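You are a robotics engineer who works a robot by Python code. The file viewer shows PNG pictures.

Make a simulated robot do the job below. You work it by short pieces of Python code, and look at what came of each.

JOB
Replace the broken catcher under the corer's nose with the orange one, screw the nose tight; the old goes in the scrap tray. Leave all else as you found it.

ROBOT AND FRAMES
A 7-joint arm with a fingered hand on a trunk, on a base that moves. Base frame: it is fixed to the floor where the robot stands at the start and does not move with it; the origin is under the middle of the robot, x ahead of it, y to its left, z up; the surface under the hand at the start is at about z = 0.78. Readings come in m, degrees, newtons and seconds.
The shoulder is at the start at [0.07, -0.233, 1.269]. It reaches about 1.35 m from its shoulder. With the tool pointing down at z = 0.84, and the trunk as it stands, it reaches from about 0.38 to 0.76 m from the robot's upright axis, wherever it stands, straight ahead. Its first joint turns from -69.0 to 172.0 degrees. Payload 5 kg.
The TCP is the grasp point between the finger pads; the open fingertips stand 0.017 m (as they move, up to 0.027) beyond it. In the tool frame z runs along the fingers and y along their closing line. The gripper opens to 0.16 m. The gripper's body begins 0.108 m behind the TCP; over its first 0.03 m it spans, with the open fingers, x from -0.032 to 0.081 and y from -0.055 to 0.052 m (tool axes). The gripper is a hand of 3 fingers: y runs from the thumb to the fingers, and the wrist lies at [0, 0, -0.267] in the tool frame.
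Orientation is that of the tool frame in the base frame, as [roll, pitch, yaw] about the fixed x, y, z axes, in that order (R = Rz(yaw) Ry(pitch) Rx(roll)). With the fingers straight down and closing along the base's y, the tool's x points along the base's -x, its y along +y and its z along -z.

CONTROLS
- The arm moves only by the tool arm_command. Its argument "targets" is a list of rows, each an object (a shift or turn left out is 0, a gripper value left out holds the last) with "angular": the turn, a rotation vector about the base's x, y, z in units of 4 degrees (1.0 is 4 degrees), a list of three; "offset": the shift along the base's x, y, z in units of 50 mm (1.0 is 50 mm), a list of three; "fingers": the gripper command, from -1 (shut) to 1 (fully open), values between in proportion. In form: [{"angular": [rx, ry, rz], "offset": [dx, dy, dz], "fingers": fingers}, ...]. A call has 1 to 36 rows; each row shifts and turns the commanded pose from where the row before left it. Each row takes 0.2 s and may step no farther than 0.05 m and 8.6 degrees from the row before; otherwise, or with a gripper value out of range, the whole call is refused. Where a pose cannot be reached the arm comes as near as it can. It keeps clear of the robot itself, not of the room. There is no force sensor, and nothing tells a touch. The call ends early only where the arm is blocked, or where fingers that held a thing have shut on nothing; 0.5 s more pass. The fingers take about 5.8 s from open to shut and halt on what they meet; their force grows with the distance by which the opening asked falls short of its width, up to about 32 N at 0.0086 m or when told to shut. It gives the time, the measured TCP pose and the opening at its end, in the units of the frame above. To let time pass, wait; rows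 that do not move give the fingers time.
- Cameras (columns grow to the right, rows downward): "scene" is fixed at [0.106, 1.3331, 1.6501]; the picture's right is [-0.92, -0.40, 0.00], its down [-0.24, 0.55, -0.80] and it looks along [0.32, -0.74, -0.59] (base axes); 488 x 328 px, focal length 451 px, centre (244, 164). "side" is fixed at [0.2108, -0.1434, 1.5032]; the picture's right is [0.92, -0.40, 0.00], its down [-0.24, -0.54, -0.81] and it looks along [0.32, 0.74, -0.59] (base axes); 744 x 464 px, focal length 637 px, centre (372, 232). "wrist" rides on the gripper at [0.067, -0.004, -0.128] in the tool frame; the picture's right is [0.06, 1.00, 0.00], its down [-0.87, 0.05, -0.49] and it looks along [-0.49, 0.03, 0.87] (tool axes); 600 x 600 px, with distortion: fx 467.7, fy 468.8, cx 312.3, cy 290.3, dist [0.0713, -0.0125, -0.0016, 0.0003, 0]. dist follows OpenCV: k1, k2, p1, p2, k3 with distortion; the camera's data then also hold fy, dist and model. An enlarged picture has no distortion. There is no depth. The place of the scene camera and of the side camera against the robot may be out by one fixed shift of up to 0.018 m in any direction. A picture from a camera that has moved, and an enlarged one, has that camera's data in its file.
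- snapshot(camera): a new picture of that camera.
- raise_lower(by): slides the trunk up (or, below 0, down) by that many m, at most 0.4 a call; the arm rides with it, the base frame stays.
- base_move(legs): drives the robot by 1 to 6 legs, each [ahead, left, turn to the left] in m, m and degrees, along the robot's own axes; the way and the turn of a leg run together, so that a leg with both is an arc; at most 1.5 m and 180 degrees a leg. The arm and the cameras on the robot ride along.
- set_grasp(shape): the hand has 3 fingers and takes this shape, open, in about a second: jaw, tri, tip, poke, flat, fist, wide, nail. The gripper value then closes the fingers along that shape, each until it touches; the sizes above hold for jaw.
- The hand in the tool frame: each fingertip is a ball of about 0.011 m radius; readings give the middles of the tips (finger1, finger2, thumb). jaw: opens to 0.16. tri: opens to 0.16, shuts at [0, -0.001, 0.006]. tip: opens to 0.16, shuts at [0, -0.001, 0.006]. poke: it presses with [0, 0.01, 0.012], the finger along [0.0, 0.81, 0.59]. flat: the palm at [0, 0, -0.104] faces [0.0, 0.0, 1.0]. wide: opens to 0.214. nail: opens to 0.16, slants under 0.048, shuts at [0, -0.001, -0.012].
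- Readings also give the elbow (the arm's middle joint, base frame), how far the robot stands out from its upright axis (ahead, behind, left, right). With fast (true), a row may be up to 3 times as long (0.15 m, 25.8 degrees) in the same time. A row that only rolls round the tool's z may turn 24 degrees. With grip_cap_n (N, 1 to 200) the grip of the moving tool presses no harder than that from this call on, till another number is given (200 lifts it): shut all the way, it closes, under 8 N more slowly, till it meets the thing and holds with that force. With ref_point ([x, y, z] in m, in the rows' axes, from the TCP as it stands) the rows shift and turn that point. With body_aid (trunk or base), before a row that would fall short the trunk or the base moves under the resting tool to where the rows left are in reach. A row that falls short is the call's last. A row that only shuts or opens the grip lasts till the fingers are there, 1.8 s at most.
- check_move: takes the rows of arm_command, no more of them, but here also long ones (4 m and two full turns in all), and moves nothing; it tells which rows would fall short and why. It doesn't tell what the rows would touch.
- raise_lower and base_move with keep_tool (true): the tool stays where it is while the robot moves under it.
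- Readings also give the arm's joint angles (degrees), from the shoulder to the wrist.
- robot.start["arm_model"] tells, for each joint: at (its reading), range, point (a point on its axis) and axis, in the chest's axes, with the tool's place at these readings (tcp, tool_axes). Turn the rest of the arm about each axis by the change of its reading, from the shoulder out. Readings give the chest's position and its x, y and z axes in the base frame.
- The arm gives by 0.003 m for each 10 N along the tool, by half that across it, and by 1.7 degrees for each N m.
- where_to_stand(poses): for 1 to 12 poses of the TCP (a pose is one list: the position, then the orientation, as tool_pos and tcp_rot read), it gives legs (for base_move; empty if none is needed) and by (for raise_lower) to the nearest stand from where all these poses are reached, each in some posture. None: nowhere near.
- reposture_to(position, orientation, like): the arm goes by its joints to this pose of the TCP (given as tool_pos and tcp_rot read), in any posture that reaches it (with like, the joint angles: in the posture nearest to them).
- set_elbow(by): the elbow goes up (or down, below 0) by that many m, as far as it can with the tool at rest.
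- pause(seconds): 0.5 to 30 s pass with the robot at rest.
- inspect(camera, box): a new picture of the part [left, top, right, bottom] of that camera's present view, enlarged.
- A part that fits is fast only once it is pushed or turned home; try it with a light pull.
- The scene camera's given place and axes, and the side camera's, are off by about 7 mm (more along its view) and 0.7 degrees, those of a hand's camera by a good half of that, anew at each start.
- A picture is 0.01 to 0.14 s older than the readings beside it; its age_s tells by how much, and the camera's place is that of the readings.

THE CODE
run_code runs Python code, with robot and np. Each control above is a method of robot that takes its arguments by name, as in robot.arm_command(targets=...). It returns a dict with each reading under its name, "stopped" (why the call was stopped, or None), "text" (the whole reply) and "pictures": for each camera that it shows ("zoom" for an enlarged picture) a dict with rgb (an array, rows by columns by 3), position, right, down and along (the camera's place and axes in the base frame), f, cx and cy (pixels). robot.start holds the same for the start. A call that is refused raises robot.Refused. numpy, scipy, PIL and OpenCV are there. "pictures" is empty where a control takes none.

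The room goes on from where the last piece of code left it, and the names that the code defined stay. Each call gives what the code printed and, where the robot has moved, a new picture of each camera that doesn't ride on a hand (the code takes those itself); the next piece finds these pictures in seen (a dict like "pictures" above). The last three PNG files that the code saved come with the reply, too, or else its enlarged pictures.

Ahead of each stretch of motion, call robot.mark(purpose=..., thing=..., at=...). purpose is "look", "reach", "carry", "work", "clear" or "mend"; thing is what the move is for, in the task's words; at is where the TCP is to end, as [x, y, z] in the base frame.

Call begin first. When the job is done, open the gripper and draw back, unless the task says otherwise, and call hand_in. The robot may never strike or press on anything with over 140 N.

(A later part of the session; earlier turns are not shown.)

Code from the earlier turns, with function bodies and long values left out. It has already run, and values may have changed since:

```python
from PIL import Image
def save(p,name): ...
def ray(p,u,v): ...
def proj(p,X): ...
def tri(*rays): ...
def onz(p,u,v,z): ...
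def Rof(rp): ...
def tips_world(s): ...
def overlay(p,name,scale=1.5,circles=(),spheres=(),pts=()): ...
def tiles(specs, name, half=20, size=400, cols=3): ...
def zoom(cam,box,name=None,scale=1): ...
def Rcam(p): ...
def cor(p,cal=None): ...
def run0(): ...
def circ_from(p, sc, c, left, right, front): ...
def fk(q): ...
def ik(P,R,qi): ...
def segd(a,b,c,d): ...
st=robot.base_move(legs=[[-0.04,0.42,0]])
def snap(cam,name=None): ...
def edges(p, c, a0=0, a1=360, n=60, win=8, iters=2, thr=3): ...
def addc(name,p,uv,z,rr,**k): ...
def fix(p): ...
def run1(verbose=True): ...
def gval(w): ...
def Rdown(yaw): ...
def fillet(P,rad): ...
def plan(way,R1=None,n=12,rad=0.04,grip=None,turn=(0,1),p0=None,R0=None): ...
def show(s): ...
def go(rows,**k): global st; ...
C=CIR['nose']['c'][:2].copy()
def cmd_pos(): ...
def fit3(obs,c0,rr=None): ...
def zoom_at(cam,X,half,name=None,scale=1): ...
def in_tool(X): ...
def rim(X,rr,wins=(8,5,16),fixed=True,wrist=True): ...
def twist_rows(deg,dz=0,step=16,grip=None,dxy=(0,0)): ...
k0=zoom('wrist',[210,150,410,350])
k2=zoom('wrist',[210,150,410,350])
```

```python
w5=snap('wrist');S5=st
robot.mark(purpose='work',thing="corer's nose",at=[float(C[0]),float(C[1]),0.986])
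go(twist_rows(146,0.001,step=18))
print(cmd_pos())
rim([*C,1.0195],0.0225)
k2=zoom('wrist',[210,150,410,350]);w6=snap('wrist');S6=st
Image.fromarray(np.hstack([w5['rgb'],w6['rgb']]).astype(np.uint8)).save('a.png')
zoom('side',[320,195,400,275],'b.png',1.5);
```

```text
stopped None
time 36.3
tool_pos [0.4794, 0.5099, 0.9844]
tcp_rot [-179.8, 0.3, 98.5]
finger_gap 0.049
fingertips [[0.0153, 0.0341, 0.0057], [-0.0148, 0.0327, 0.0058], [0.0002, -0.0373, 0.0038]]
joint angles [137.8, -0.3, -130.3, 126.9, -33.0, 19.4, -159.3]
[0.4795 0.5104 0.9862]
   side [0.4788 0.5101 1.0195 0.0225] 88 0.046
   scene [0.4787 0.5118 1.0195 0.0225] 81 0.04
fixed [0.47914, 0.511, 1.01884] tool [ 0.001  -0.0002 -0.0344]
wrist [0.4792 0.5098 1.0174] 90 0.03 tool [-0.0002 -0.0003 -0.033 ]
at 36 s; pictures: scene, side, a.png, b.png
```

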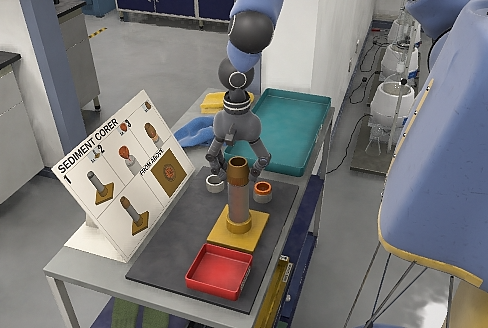

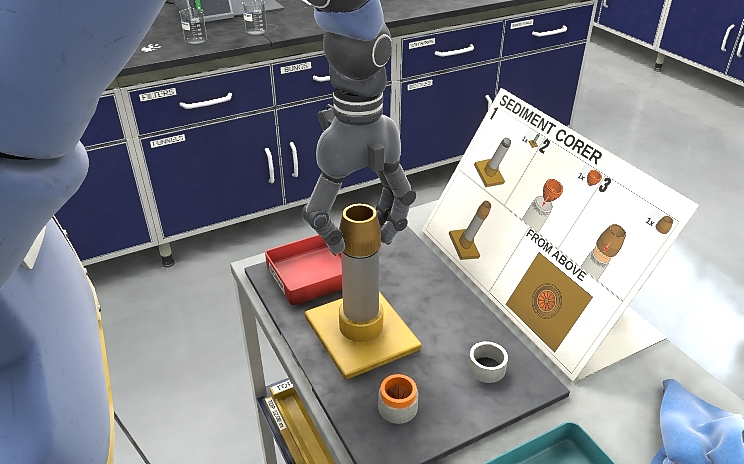

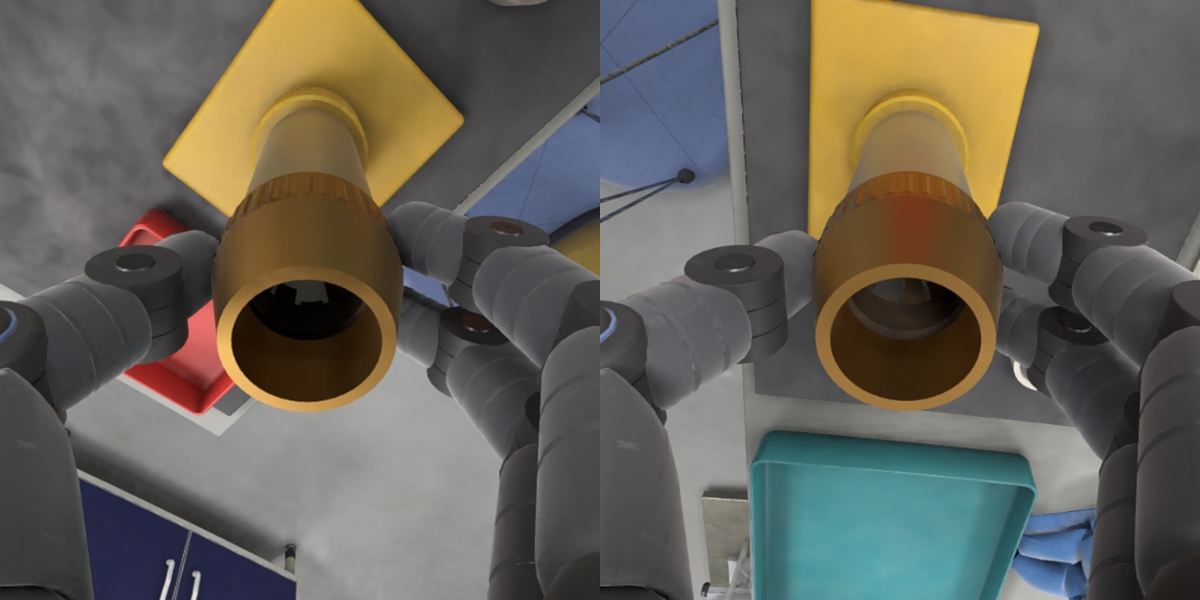

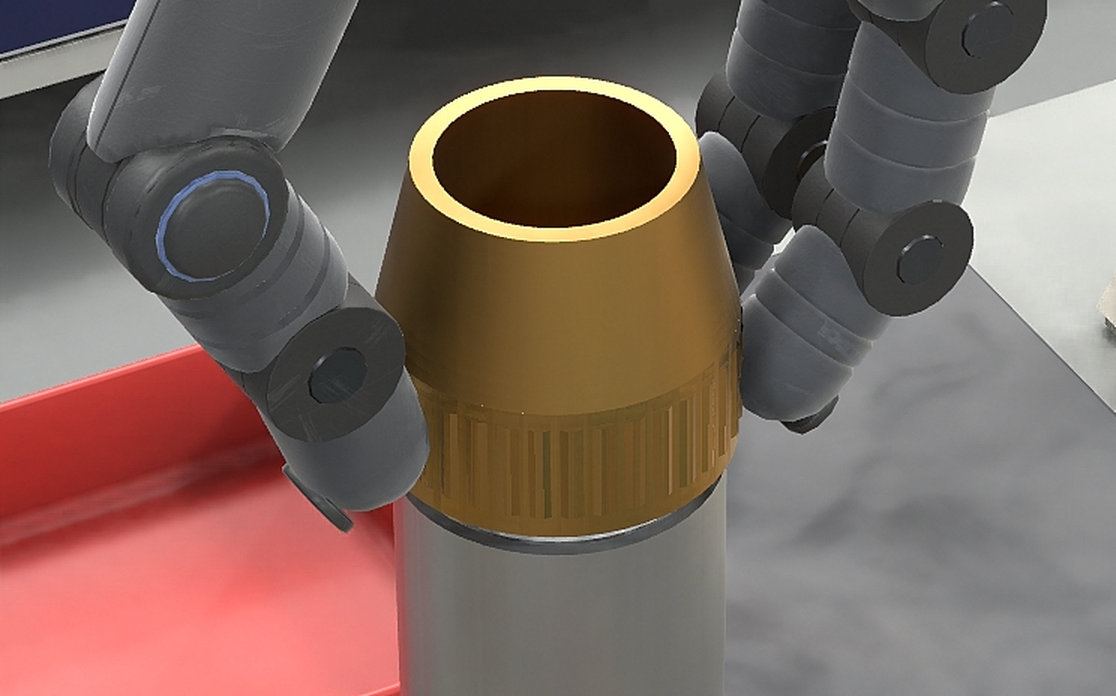

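```python
robot.mark(purpose='work',thing="corer's nose",at=[float(C[0]),float(C[1]),0.984])
go([{'fingers':gval(0.070)}]+twist_rows(-316,-0.0018,step=23)+[{'fingers':-1}])
rim([*C,1.0188],0.0225)
if 0.046<st['finger_gap']<0.053 and not st['stopped']:
    robot.mark(purpose='work',thing="corer's nose",at=[float(C[0]),float(C[1]),0.988])
    go(twist_rows(220,0.0035,step=18))
print(cmd_pos())
rim([*C,1.021],0.0225)
snap('wrist','a.png')
zoom('side',[320,195,400,275],'b.png',1.5);
```

```text
stopped None
time 42.5
tool_pos [0.4794, 0.5098, 0.9846]
tcp_rot [-179.9, 0.3, 142.1]
finger_gap 0.0489
fingertips [[0.0153, 0.0348, 0.0062], [-0.0148, 0.0327, 0.0058], [-0.0003, -0.0359, 0.0055]]
joint angles [120.8, 9.5, -111.9, 126.1, -59.8, 15.3, 152.6]
   side [0.4792 0.511  1.0188 0.0224] 41 0.057
   scene [0.4791 0.511  1.0188 0.0225] 79 0.044
fixed [0.47909, 0.51102, 1.01884] tool [ 0.0008  0.0007 -0.0342]
wrist [0.4788 0.5108 1.0175] 88 0.02 tool [ 0.0009  0.0003 -0.0329]
stopped None
time 45.7
tool_pos [0.477, 0.5116, 0.9853]
tcp_rot [-179.8, 0.7, 2.4]
finger_gap 0.0485
fingertips [[0.0147, 0.0341, 0.0061], [-0.0148, 0.0327, 0.0058], [-0.0001, -0.037, 0.005]]
joint angles [132.2, 4.1, -124.3, 126.6, -41.9, 18.6, -65.2]
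[0.4793 0.5106 0.9887]
   side [0.4783 0.5098 1.021  0.0221] 40 0.079
   scene [0.4779 0.5101 1.021  0.0206] 34 0.228
fixed [0.47914, 0.51086, 1.02012] tool [ 0.0017  0.0007 -0.0348]
wrist [0.4777 0.512  1.0191] 88 0.021 tool [ 0.0003 -0.0005 -0.0338]
at 46 s; pictures: scene, side, a.png, b.png
```

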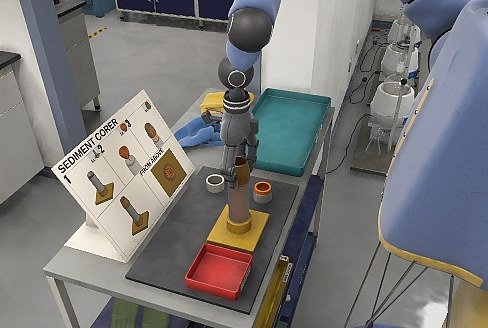

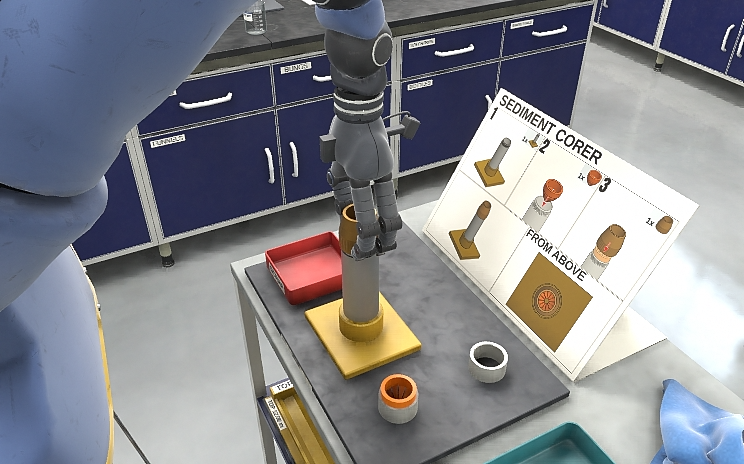

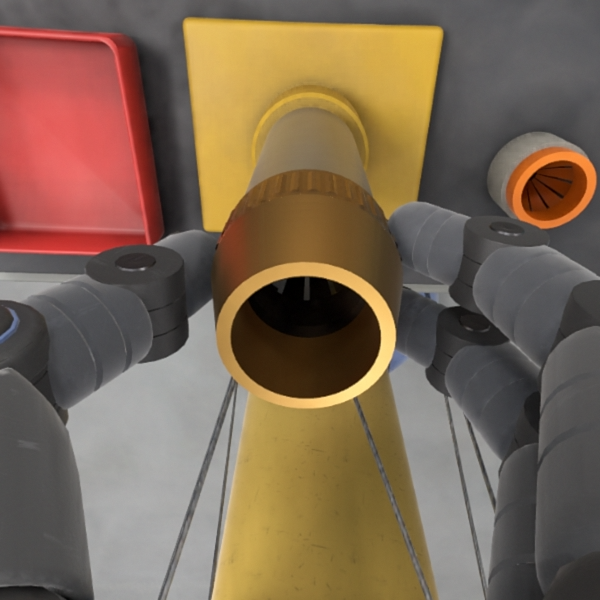

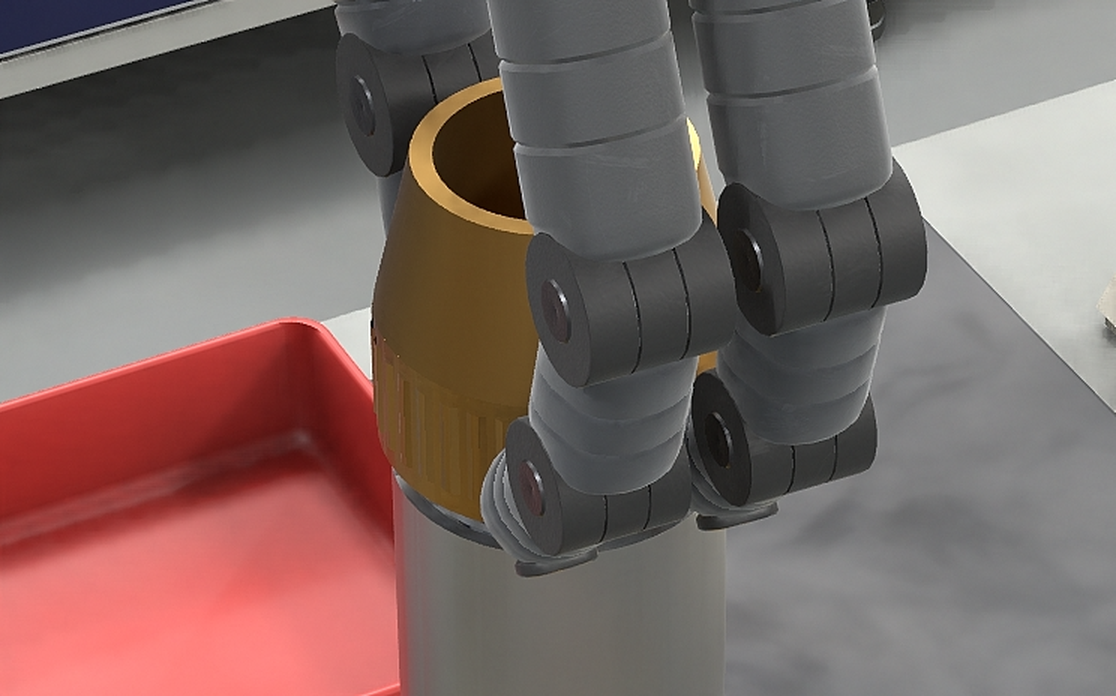

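```python
zw7_cat=zoom('wrist',[480,120,600,240]);S7=st
robot.mark(purpose='work',thing="corer's nose",at=[float(C[0]),float(C[1]),0.988])
go(twist_rows(98,0.0,step=18))
print(cmd_pos())
rim([*C,1.021],0.0225)
k2=zoom('wrist',[210,230,410,430],'a.png',1.5)
overlay(cor(k2),'a.png',1.5,circles=[(C[0],C[1]-0.001,z,0.0189) for z in (0.9725,0.9845)])
zoom('side',[320,195,400,275],'b.png',1.5);
```

```text
stopped None
time 47.4
tool_pos [0.4784, 0.5103, 0.9859]
tcp_rot [-179.6, 0.4, 100.5]
finger_gap 0.048
fingertips [[0.0147, 0.0341, 0.0061], [-0.0148, 0.0327, 0.0058], [-0.0001, -0.037, 0.005]]
joint angles [137.9, -0.3, -130.4, 126.8, -32.9, 19.7, -161.4]
[0.4794 0.5107 0.9888]
   side [0.4789 0.5105 1.021  0.0225] 89 0.044
   scene [0.4789 0.5115 1.021  0.0225] 83 0.027
fixed [0.47915, 0.51098, 1.02062] tool [ 0.0003  0.0006 -0.0347]
wrist [0.4794 0.5099 1.0203] 89 0.031 tool [-0.0008  0.0007 -0.0344]
at 47 s; pictures: scene, side, a.png, b.png
```

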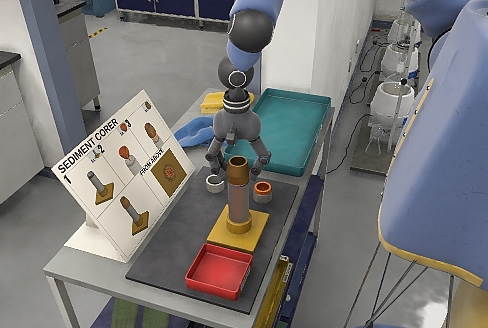

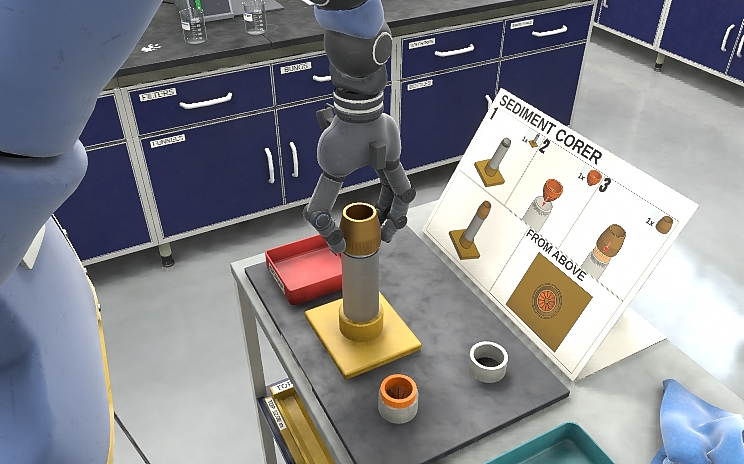

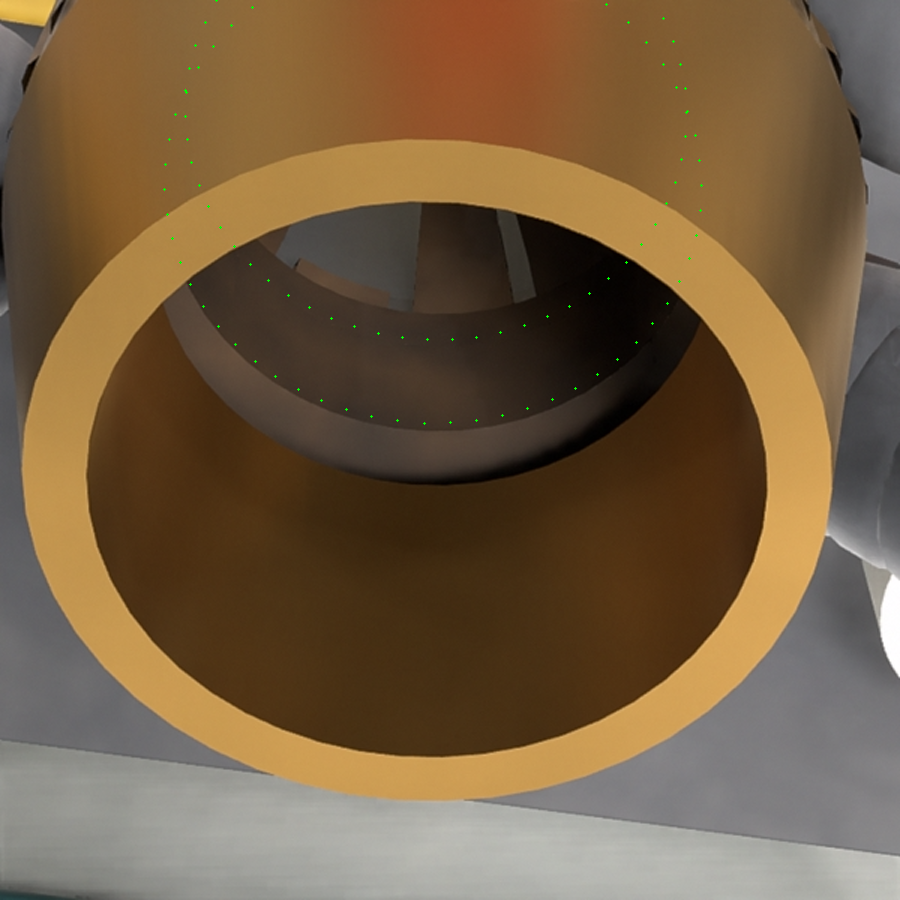

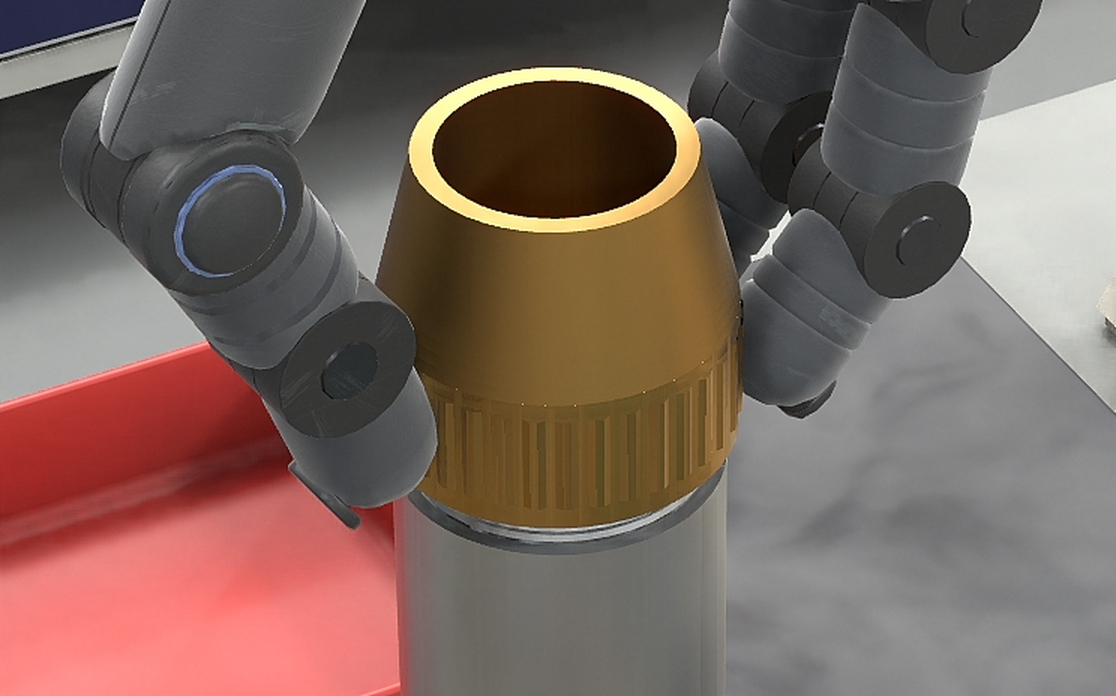

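```python
robot.mark(purpose='work',thing="corer's nose",at=[float(C[0]),float(C[1]),0.986])
go([{'fingers':gval(0.070)}]+twist_rows(-320,-0.0032,step=23)+[{'fingers':-1}])
rim([*C,1.0206],0.0225)
if 0.046<st['finger_gap']<0.053 and not st['stopped']:
    robot.mark(purpose='work',thing="corer's nose",at=[float(C[0]),float(C[1]),0.989])
    go(twist_rows(200,0.0032,step=18))
print(cmd_pos())
rim([*C,1.0226],0.0225)
snap('wrist','a.png')
zoom('side',[320,195,400,275],'b.png',1.5);
```

```text
stopped None
time 53.6
tool_pos [0.4793, 0.5107, 0.9855]
tcp_rot [179.9, 0.0, 140.0]
finger_gap 0.0485
fingertips [[0.0147, 0.0341, 0.0061], [-0.0148, 0.0327, 0.0058], [-0.0005, -0.0359, 0.0039]]
joint angles [120.5, 9.9, -111.4, 126.3, -60.1, 15.1, 154.6]
   side [0.4791 0.511  1.0206 0.0226] 43 0.045
   scene [0.4792 0.511  1.0206 0.0225] 71 0.041
fixed [0.47913, 0.511, 1.02061] tool [ 0.0003  0.0002 -0.0351]
wrist [0.4797 0.5109 1.0191] 90 0.022 tool [-0.0001  0.0005 -0.0336]
stopped None
time 56.7
tool_pos [0.4795, 0.5115, 0.9889]
tcp_rot [-179.8, 0.5, -19.6]
finger_gap 0.0485
fingertips [[0.0147, 0.0341, 0.0061], [-0.0148, 0.0327, 0.0058], [-0.0005, -0.0359, 0.0039]]
joint angles [131.3, 5.0, -122.9, 126.5, -43.9, 18.4, -43.6]
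[0.4794 0.5105 0.9894]
   side [0.477  0.5112 1.0226 0.0222] 13 0.259
   scene [0.4799 0.5097 1.0226 0.0214] 39 0.429
fixed [0.47867, 0.51031, 1.02253] tool [-0.0007  0.0013 -0.0336]
wrist [0.4797 0.5092 1.0237] 86 0.115 tool [ 0.0007  0.002  -0.0348]
at 57 s; pictures: scene, side, a.png, b.png
```

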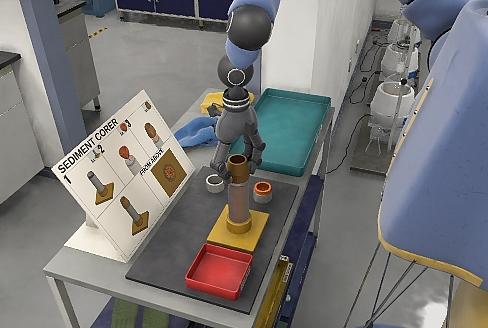

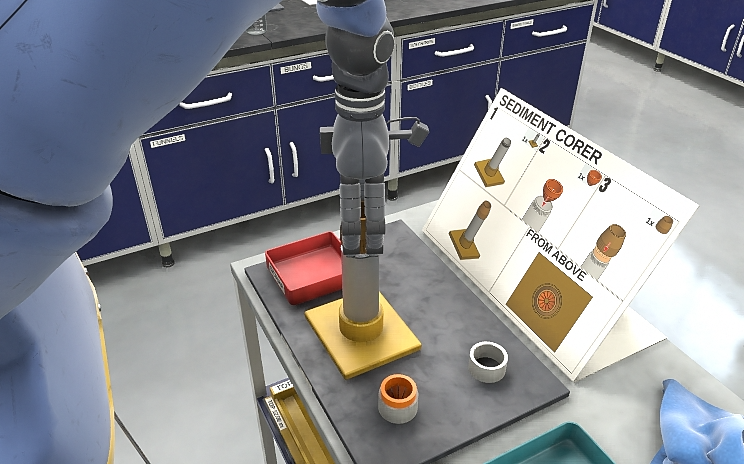

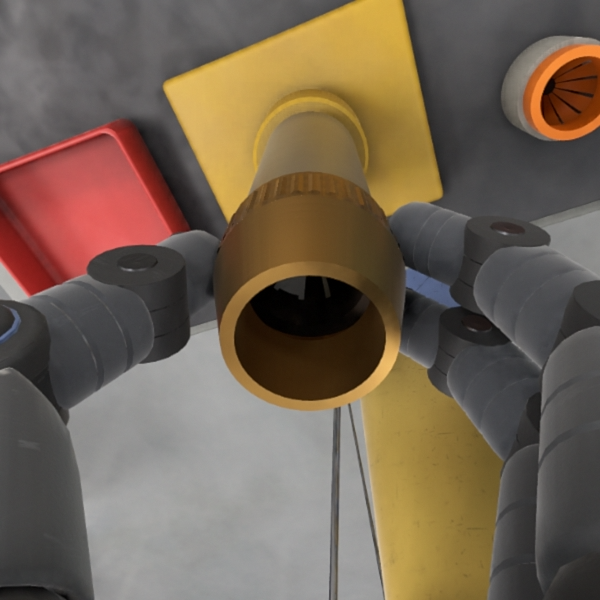

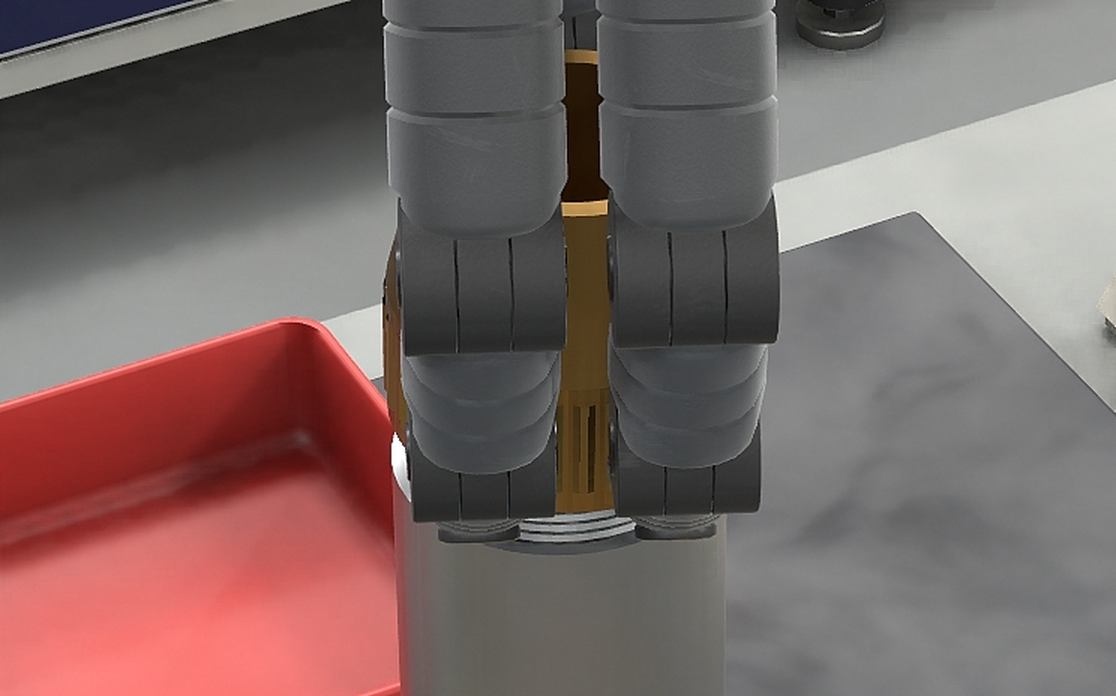

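```python
o=rim([C[0]+0.002,C[1],1.024],0.0225,wins=(4,4,25))
p=zoom('scene',[195,150,285,215]);overlay(cor(p),'a.png',2,circles=[(*o['fixed'],0.0225)])
p=zoom('side',[320,195,400,275]);overlay(cor(p),'b.png',1.5,circles=[(*o['fixed'],0.0225),(*o['fixed'][:2],o['fixed'][2]-0.028,0.029)])
k2=zoom('wrist',[210,230,410,430]);im=(255*(np.asarray(k2['rgb'])/255.)**0.5).astype(np.uint8);Image.fromarray(im).resize((900,900)).save('c.png')
```

```text
side [0.4803 0.5108 1.024  0.0221] 6 0.046
   scene [0.4814 0.5092 1.024  0.0222] 87 0.227
fixed [0.48125, 0.50963, 1.02426] tool [ 0.002   0.0011 -0.0354]
wrist [0.4762 0.5124 1.0165] 29 0.118 tool [-0.0037  0.0001 -0.0275]
at 57 s; pictures: a.png, b.png, c.png
```

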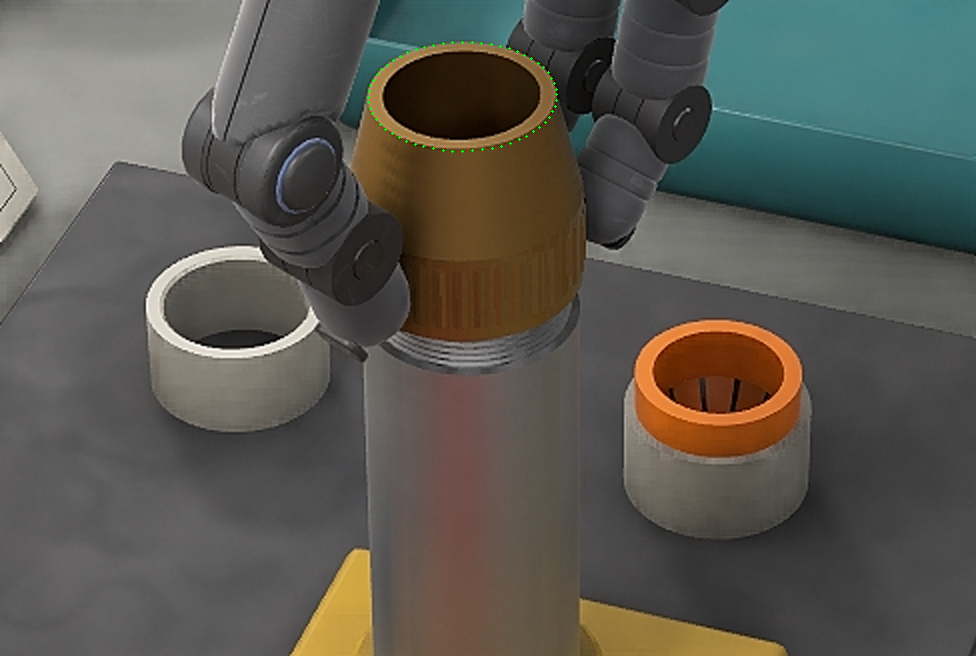

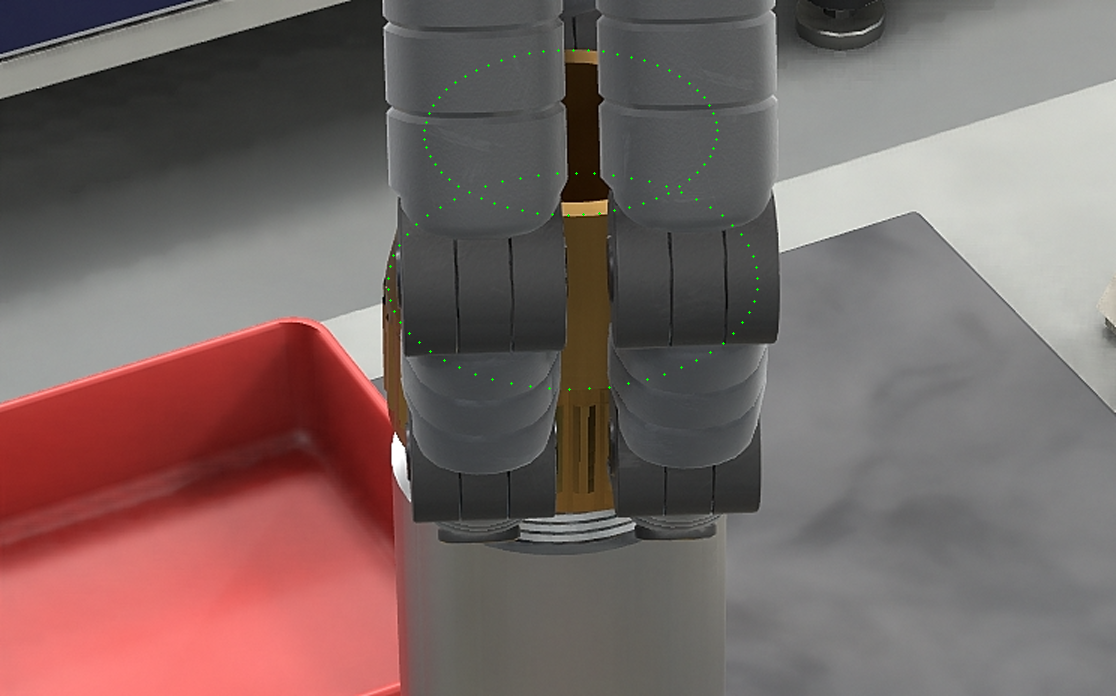

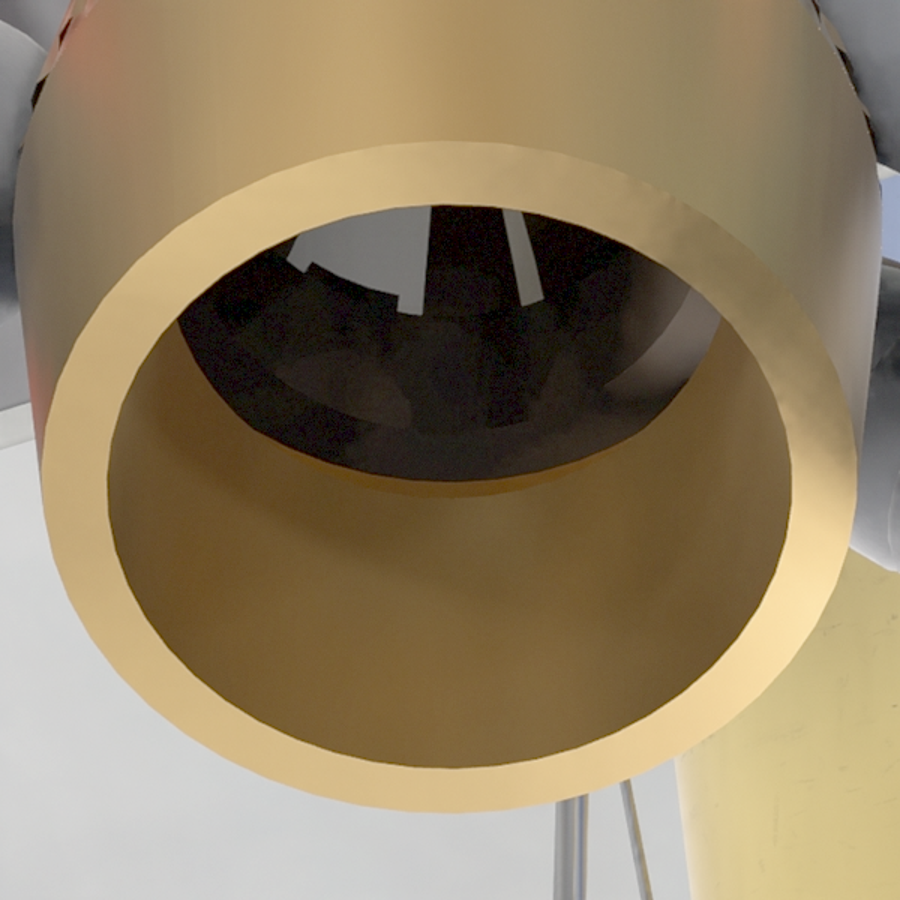

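```python
p=np.array(st['tool_pos'])
robot.mark(purpose='carry',thing="corer's nose",at=[0.62,0.515,0.809])
go(plan([p+[-0.0015,0.0008,0.002],p+[-0.0015,0.0008,0.034]],None,n=5,rad=0.002))
snap('wrist','a.png');zoom('scene',[195,140,285,205],'b.png',2);zoom('side',[315,180,405,275],'c.png',1.5);
```

```text
stopped None
time 58.3
tool_pos [0.4787, 0.5117, 1.0232]
tcp_rot [-179.8, 0.4, -19.8]
finger_gap 0.0485
fingertips [[0.0147, 0.0341, 0.0061], [-0.0148, 0.0327, 0.0058], [-0.0005, -0.0359, 0.0039]]
joint angles [133.8, 6.4, -120.8, 126.6, -45.0, 21.7, -43.3]
at 58 s; pictures: scene, side, a.png, b.png, c.png
```

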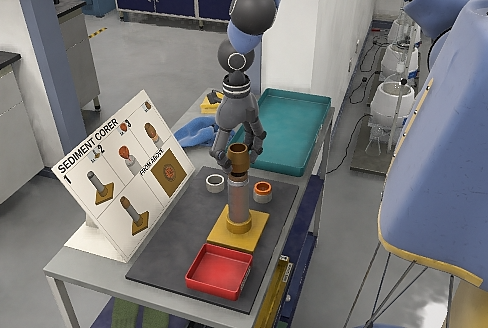

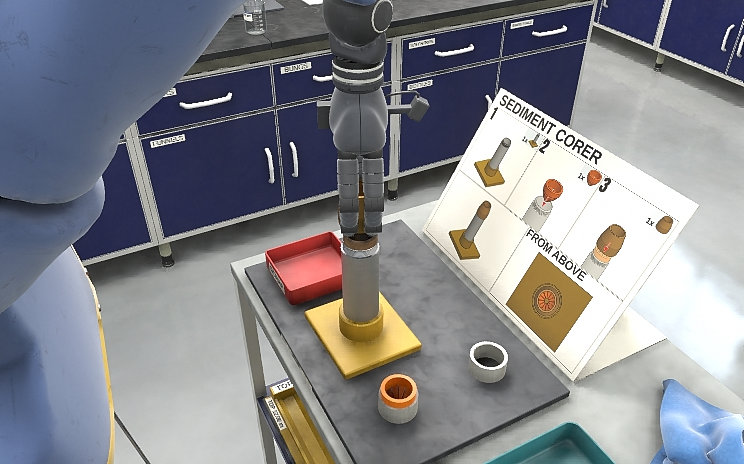

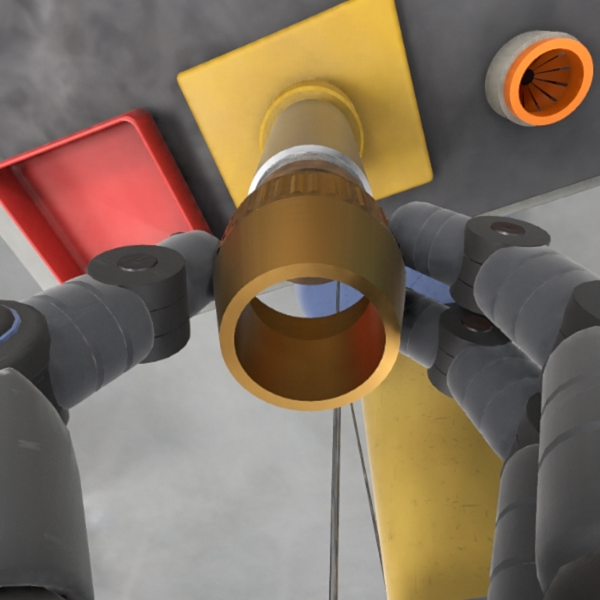

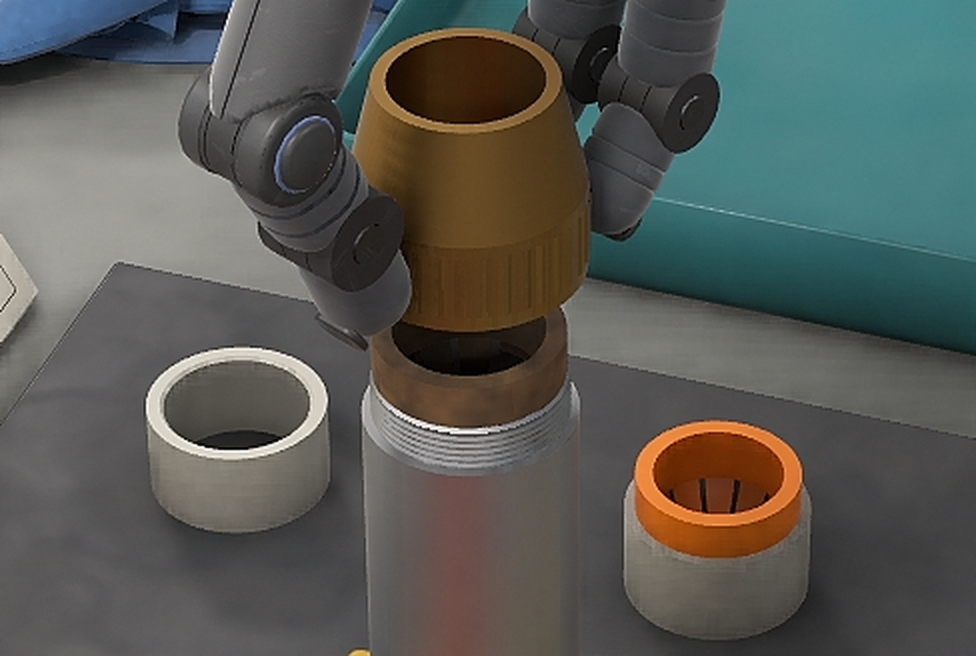

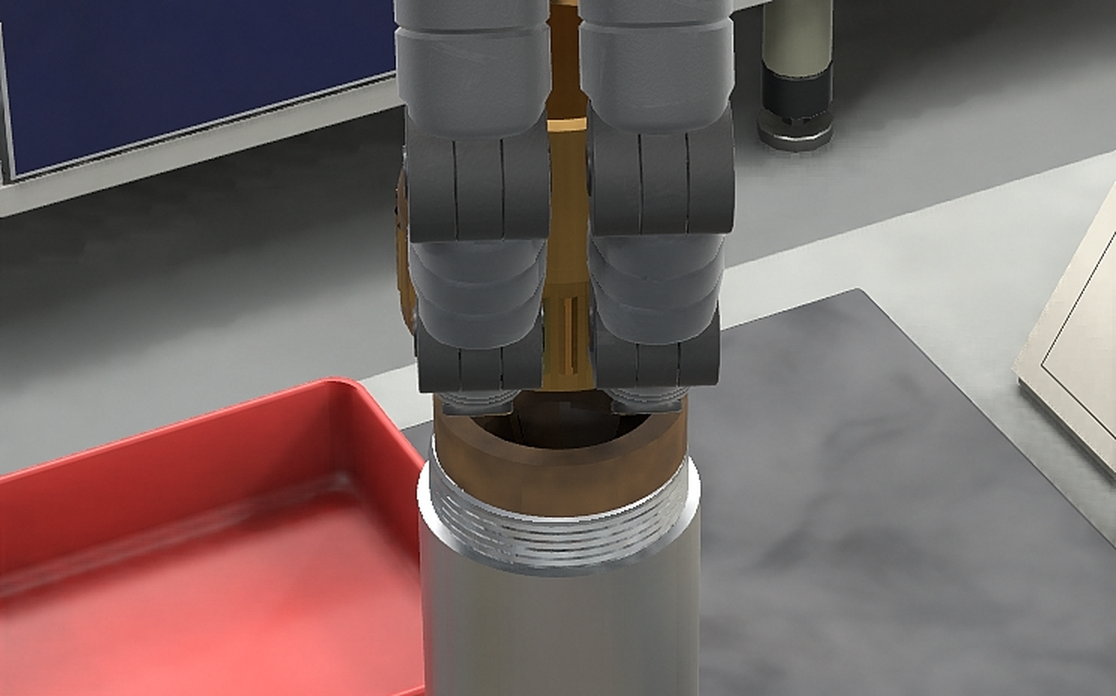

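```python
PK=np.array([0.62,0.515])
pc=cmd_pos();print(pc)
rows=plan([[PK[0],PK[1],1.028],[PK[0],PK[1],0.816]],Rdown(30),n=14,rad=0.075,turn=(0,0.85),p0=pc)+[{'offset':[0,0,-0.004/0.05]},{'offset':[0,0,-0.0032/0.05]}]
print(robot.check_move(targets=rows)['text'])
robot.mark(purpose='carry',thing="corer's nose",at=[0.62,0.515,0.809])
go(rows);print(cmd_pos())
o=rim([PK[0]+0.001,PK[1],0.844],0.0225,wins=(8,5,16))
snap('wrist','a.png');zoom_at('scene',[*PK,0.82],30,'b.png',2);zoom_at('side',[*PK,0.82],40,'c.png',1.5);
```

```text
[0.4779 0.5113 1.0234]
every row is in reach
fingertips at the last pose, as now bent (base frame): [[0.65, 0.493, 0.803], [0.623, 0.479, 0.803], [0.602, 0.546, 0.805]]
stopped None
time 61.8
tool_pos [0.6193, 0.5147, 0.8112]
tcp_rot [179.8, -0.2, 29.6]
finger_gap 0.0485
fingertips [[0.0145, 0.0343, 0.0053], [-0.0148, 0.0327, 0.0058], [-0.0005, -0.0359, 0.0039]]
joint angles [110.5, 3.5, -129.2, 106.5, -48.9, 9.4, -110.3]
[0.6203 0.5151 0.8086]
   side [0.6221 0.5152 0.844  0.0226] 88 0.056
   scene [0.6222 0.5126 0.844  0.0225] 41 0.092
fixed [0.62132, 0.51396, 0.84528] tool [ 0.0015  0.0018 -0.0341]
wrist [0.62   0.5133 0.8436] 90 0.029 tool [ 0.      0.0017 -0.0324]
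at 62 s; pictures: scene, side, a.png, b.png, c.png
```

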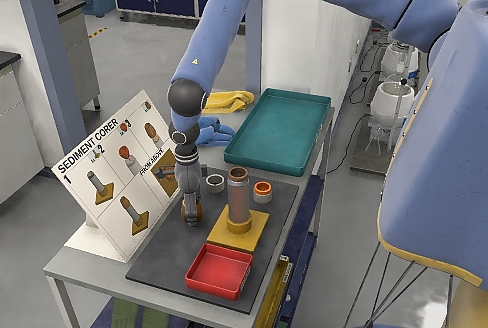

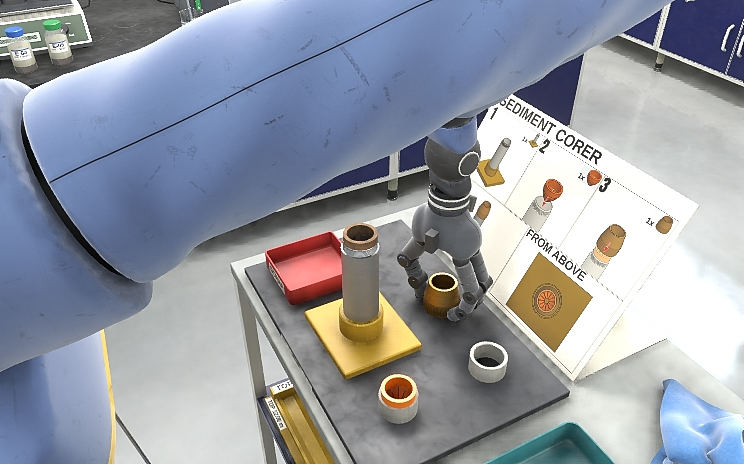

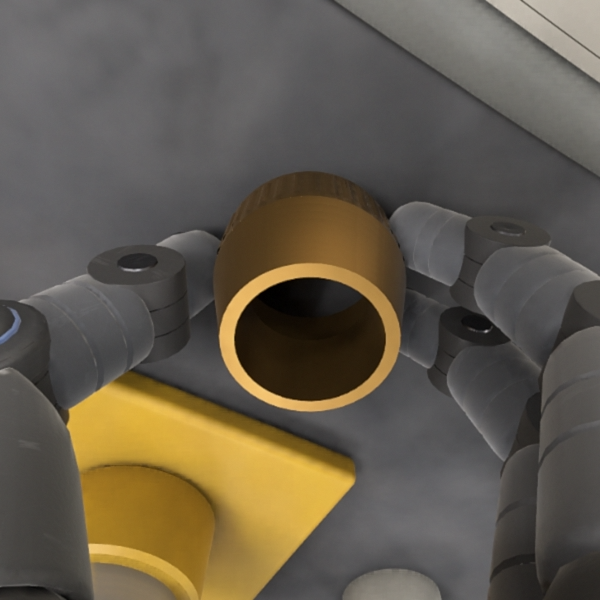

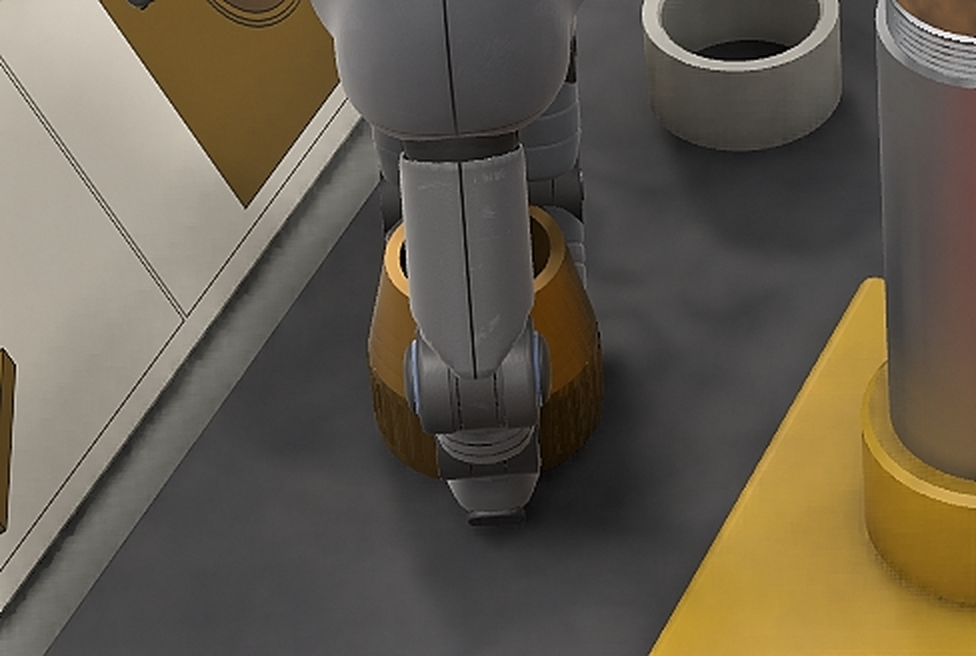

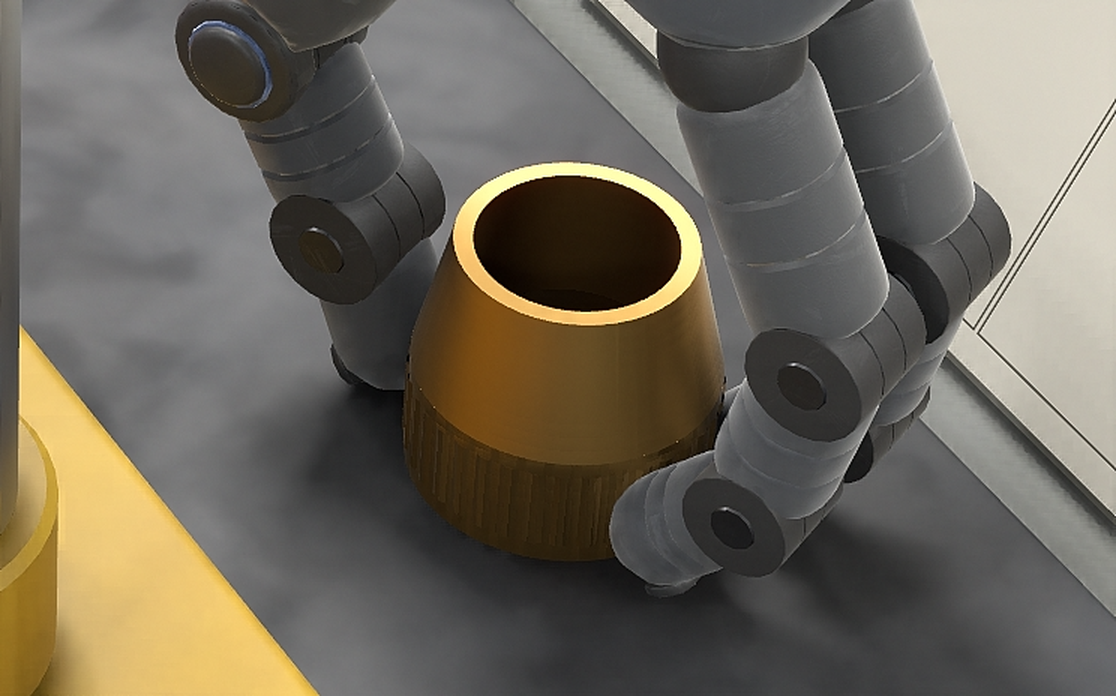

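```python
o=rim([*C,0.9855],0.024,wins=(6,4,16),wrist=False);OC=o['fixed']
p=zoom('side',[320,205,400,285]);ref_old_s=p;overlay(cor(p),'a.png',1.5,circles=[(*OC,0.024),(*OC[:2],OC[2]-0.012,0.024),(*C,0.9625,0.027)])
p=zoom('scene',[200,155,280,210]);ref_old_c=p;overlay(cor(p),'b.png',2,circles=[(*OC,0.024),(*OC[:2],OC[2]-0.012,0.024),(*C,0.9625,0.027)])
```

```text
side [0.4796 0.5108 0.9855 0.024 ] 88 0.051
   scene [0.4796 0.5103 0.9855 0.024 ] 73 0.047
fixed [0.47948, 0.51058, 0.98571] tool [-0.123  -0.0649 -0.1752]
at 62 s; pictures: a.png, b.png
```

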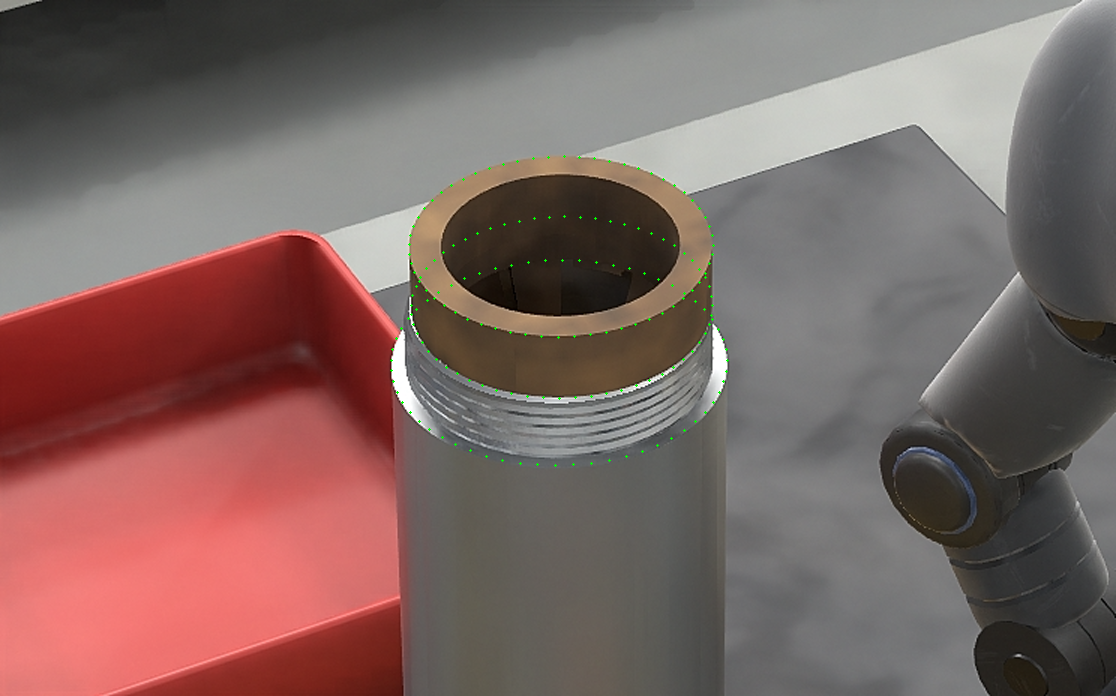

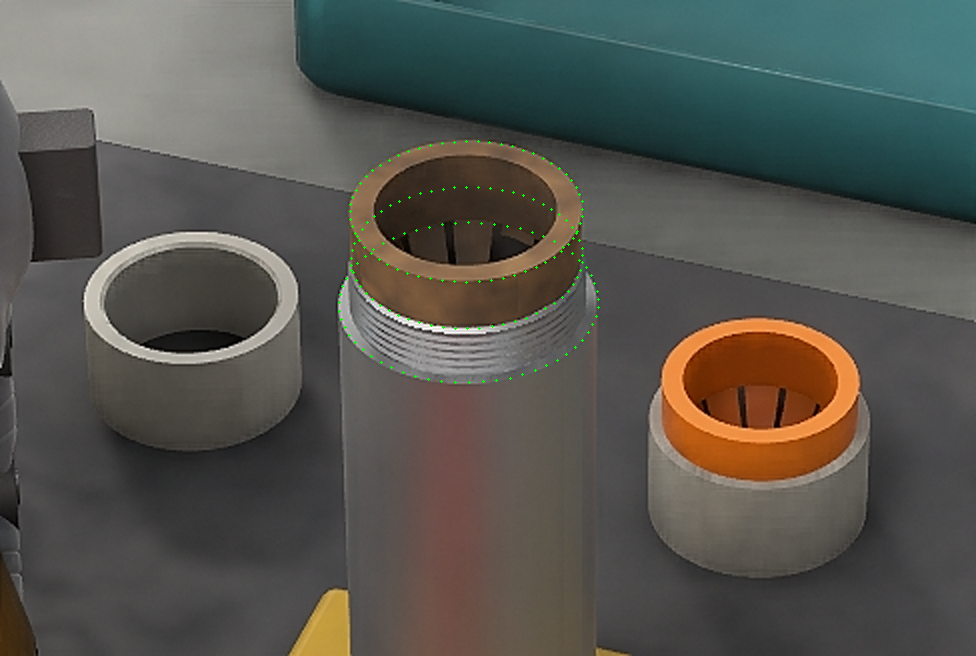

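```python
pc=cmd_pos()
tgt=np.array([OC[0],OC[1],0.986])-0.0007*Rdown(45)[:,1]
rows=[{'fingers':gval(0.070)}]+plan([[pc[0],pc[1],1.045],[tgt[0],tgt[1],1.045],tgt],Rdown(45),n=17,rad=[0.06,0.033],turn=(0.25,0.8),p0=pc,R0=Rdown(29.8))
print(robot.check_move(targets=rows)['text'])
robot.mark(purpose='reach',thing="broken catcher",at=tgt.tolist())
go(rows);print(cmd_pos())
o=rim(OC,0.024)
o=rim([0.6213,0.514,0.8445],0.0225,wrist=False);NP=o['fixed']
snap('wrist','a.png');zoom('scene',[200,145,280,210],'b.png',2);zoom('side',[315,200,405,285],'c.png',1.5);
```

```text
every row is in reach
fingertips at the last pose, as now bent (base frame): [[0.514, 0.497, 0.981], [0.491, 0.477, 0.981], [0.453, 0.537, 0.982]]
stopped None
time 66.6
tool_pos [0.477, 0.5111, 0.9859]
tcp_rot [179.9, -0.1, 45.0]
finger_gap 0.0697
fingertips [[0.0152, 0.0453, 0.0062], [-0.0154, 0.0449, 0.0059], [-0.0002, -0.0473, 0.0054]]
joint angles [126.7, 7.3, -117.9, 126.7, -51.3, 16.7, -108.9]
[0.4787 0.5112 0.9867]
   side [0.4795 0.5106 0.9857 0.0239] 86 0.049
   scene [0.4794 0.5105 0.9857 0.024 ] 52 0.1
fixed [0.47947, 0.51056, 0.98571] tool [0.0014 0.0021 0.0002]
wrist [0.4782 0.5102 0.9842] 85 0.024 tool [0.0003 0.0015 0.0017]
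   side [0.6207 0.5142 0.8445 0.0225] 90 0.043
   scene [0.6207 0.5154 0.8445 0.0225] 81 0.042
fixed [0.62103, 0.51479, 0.84393] tool [0.1042 0.099  0.1423]
at 67 s; pictures: scene, side, a.png, b.png, c.png
```

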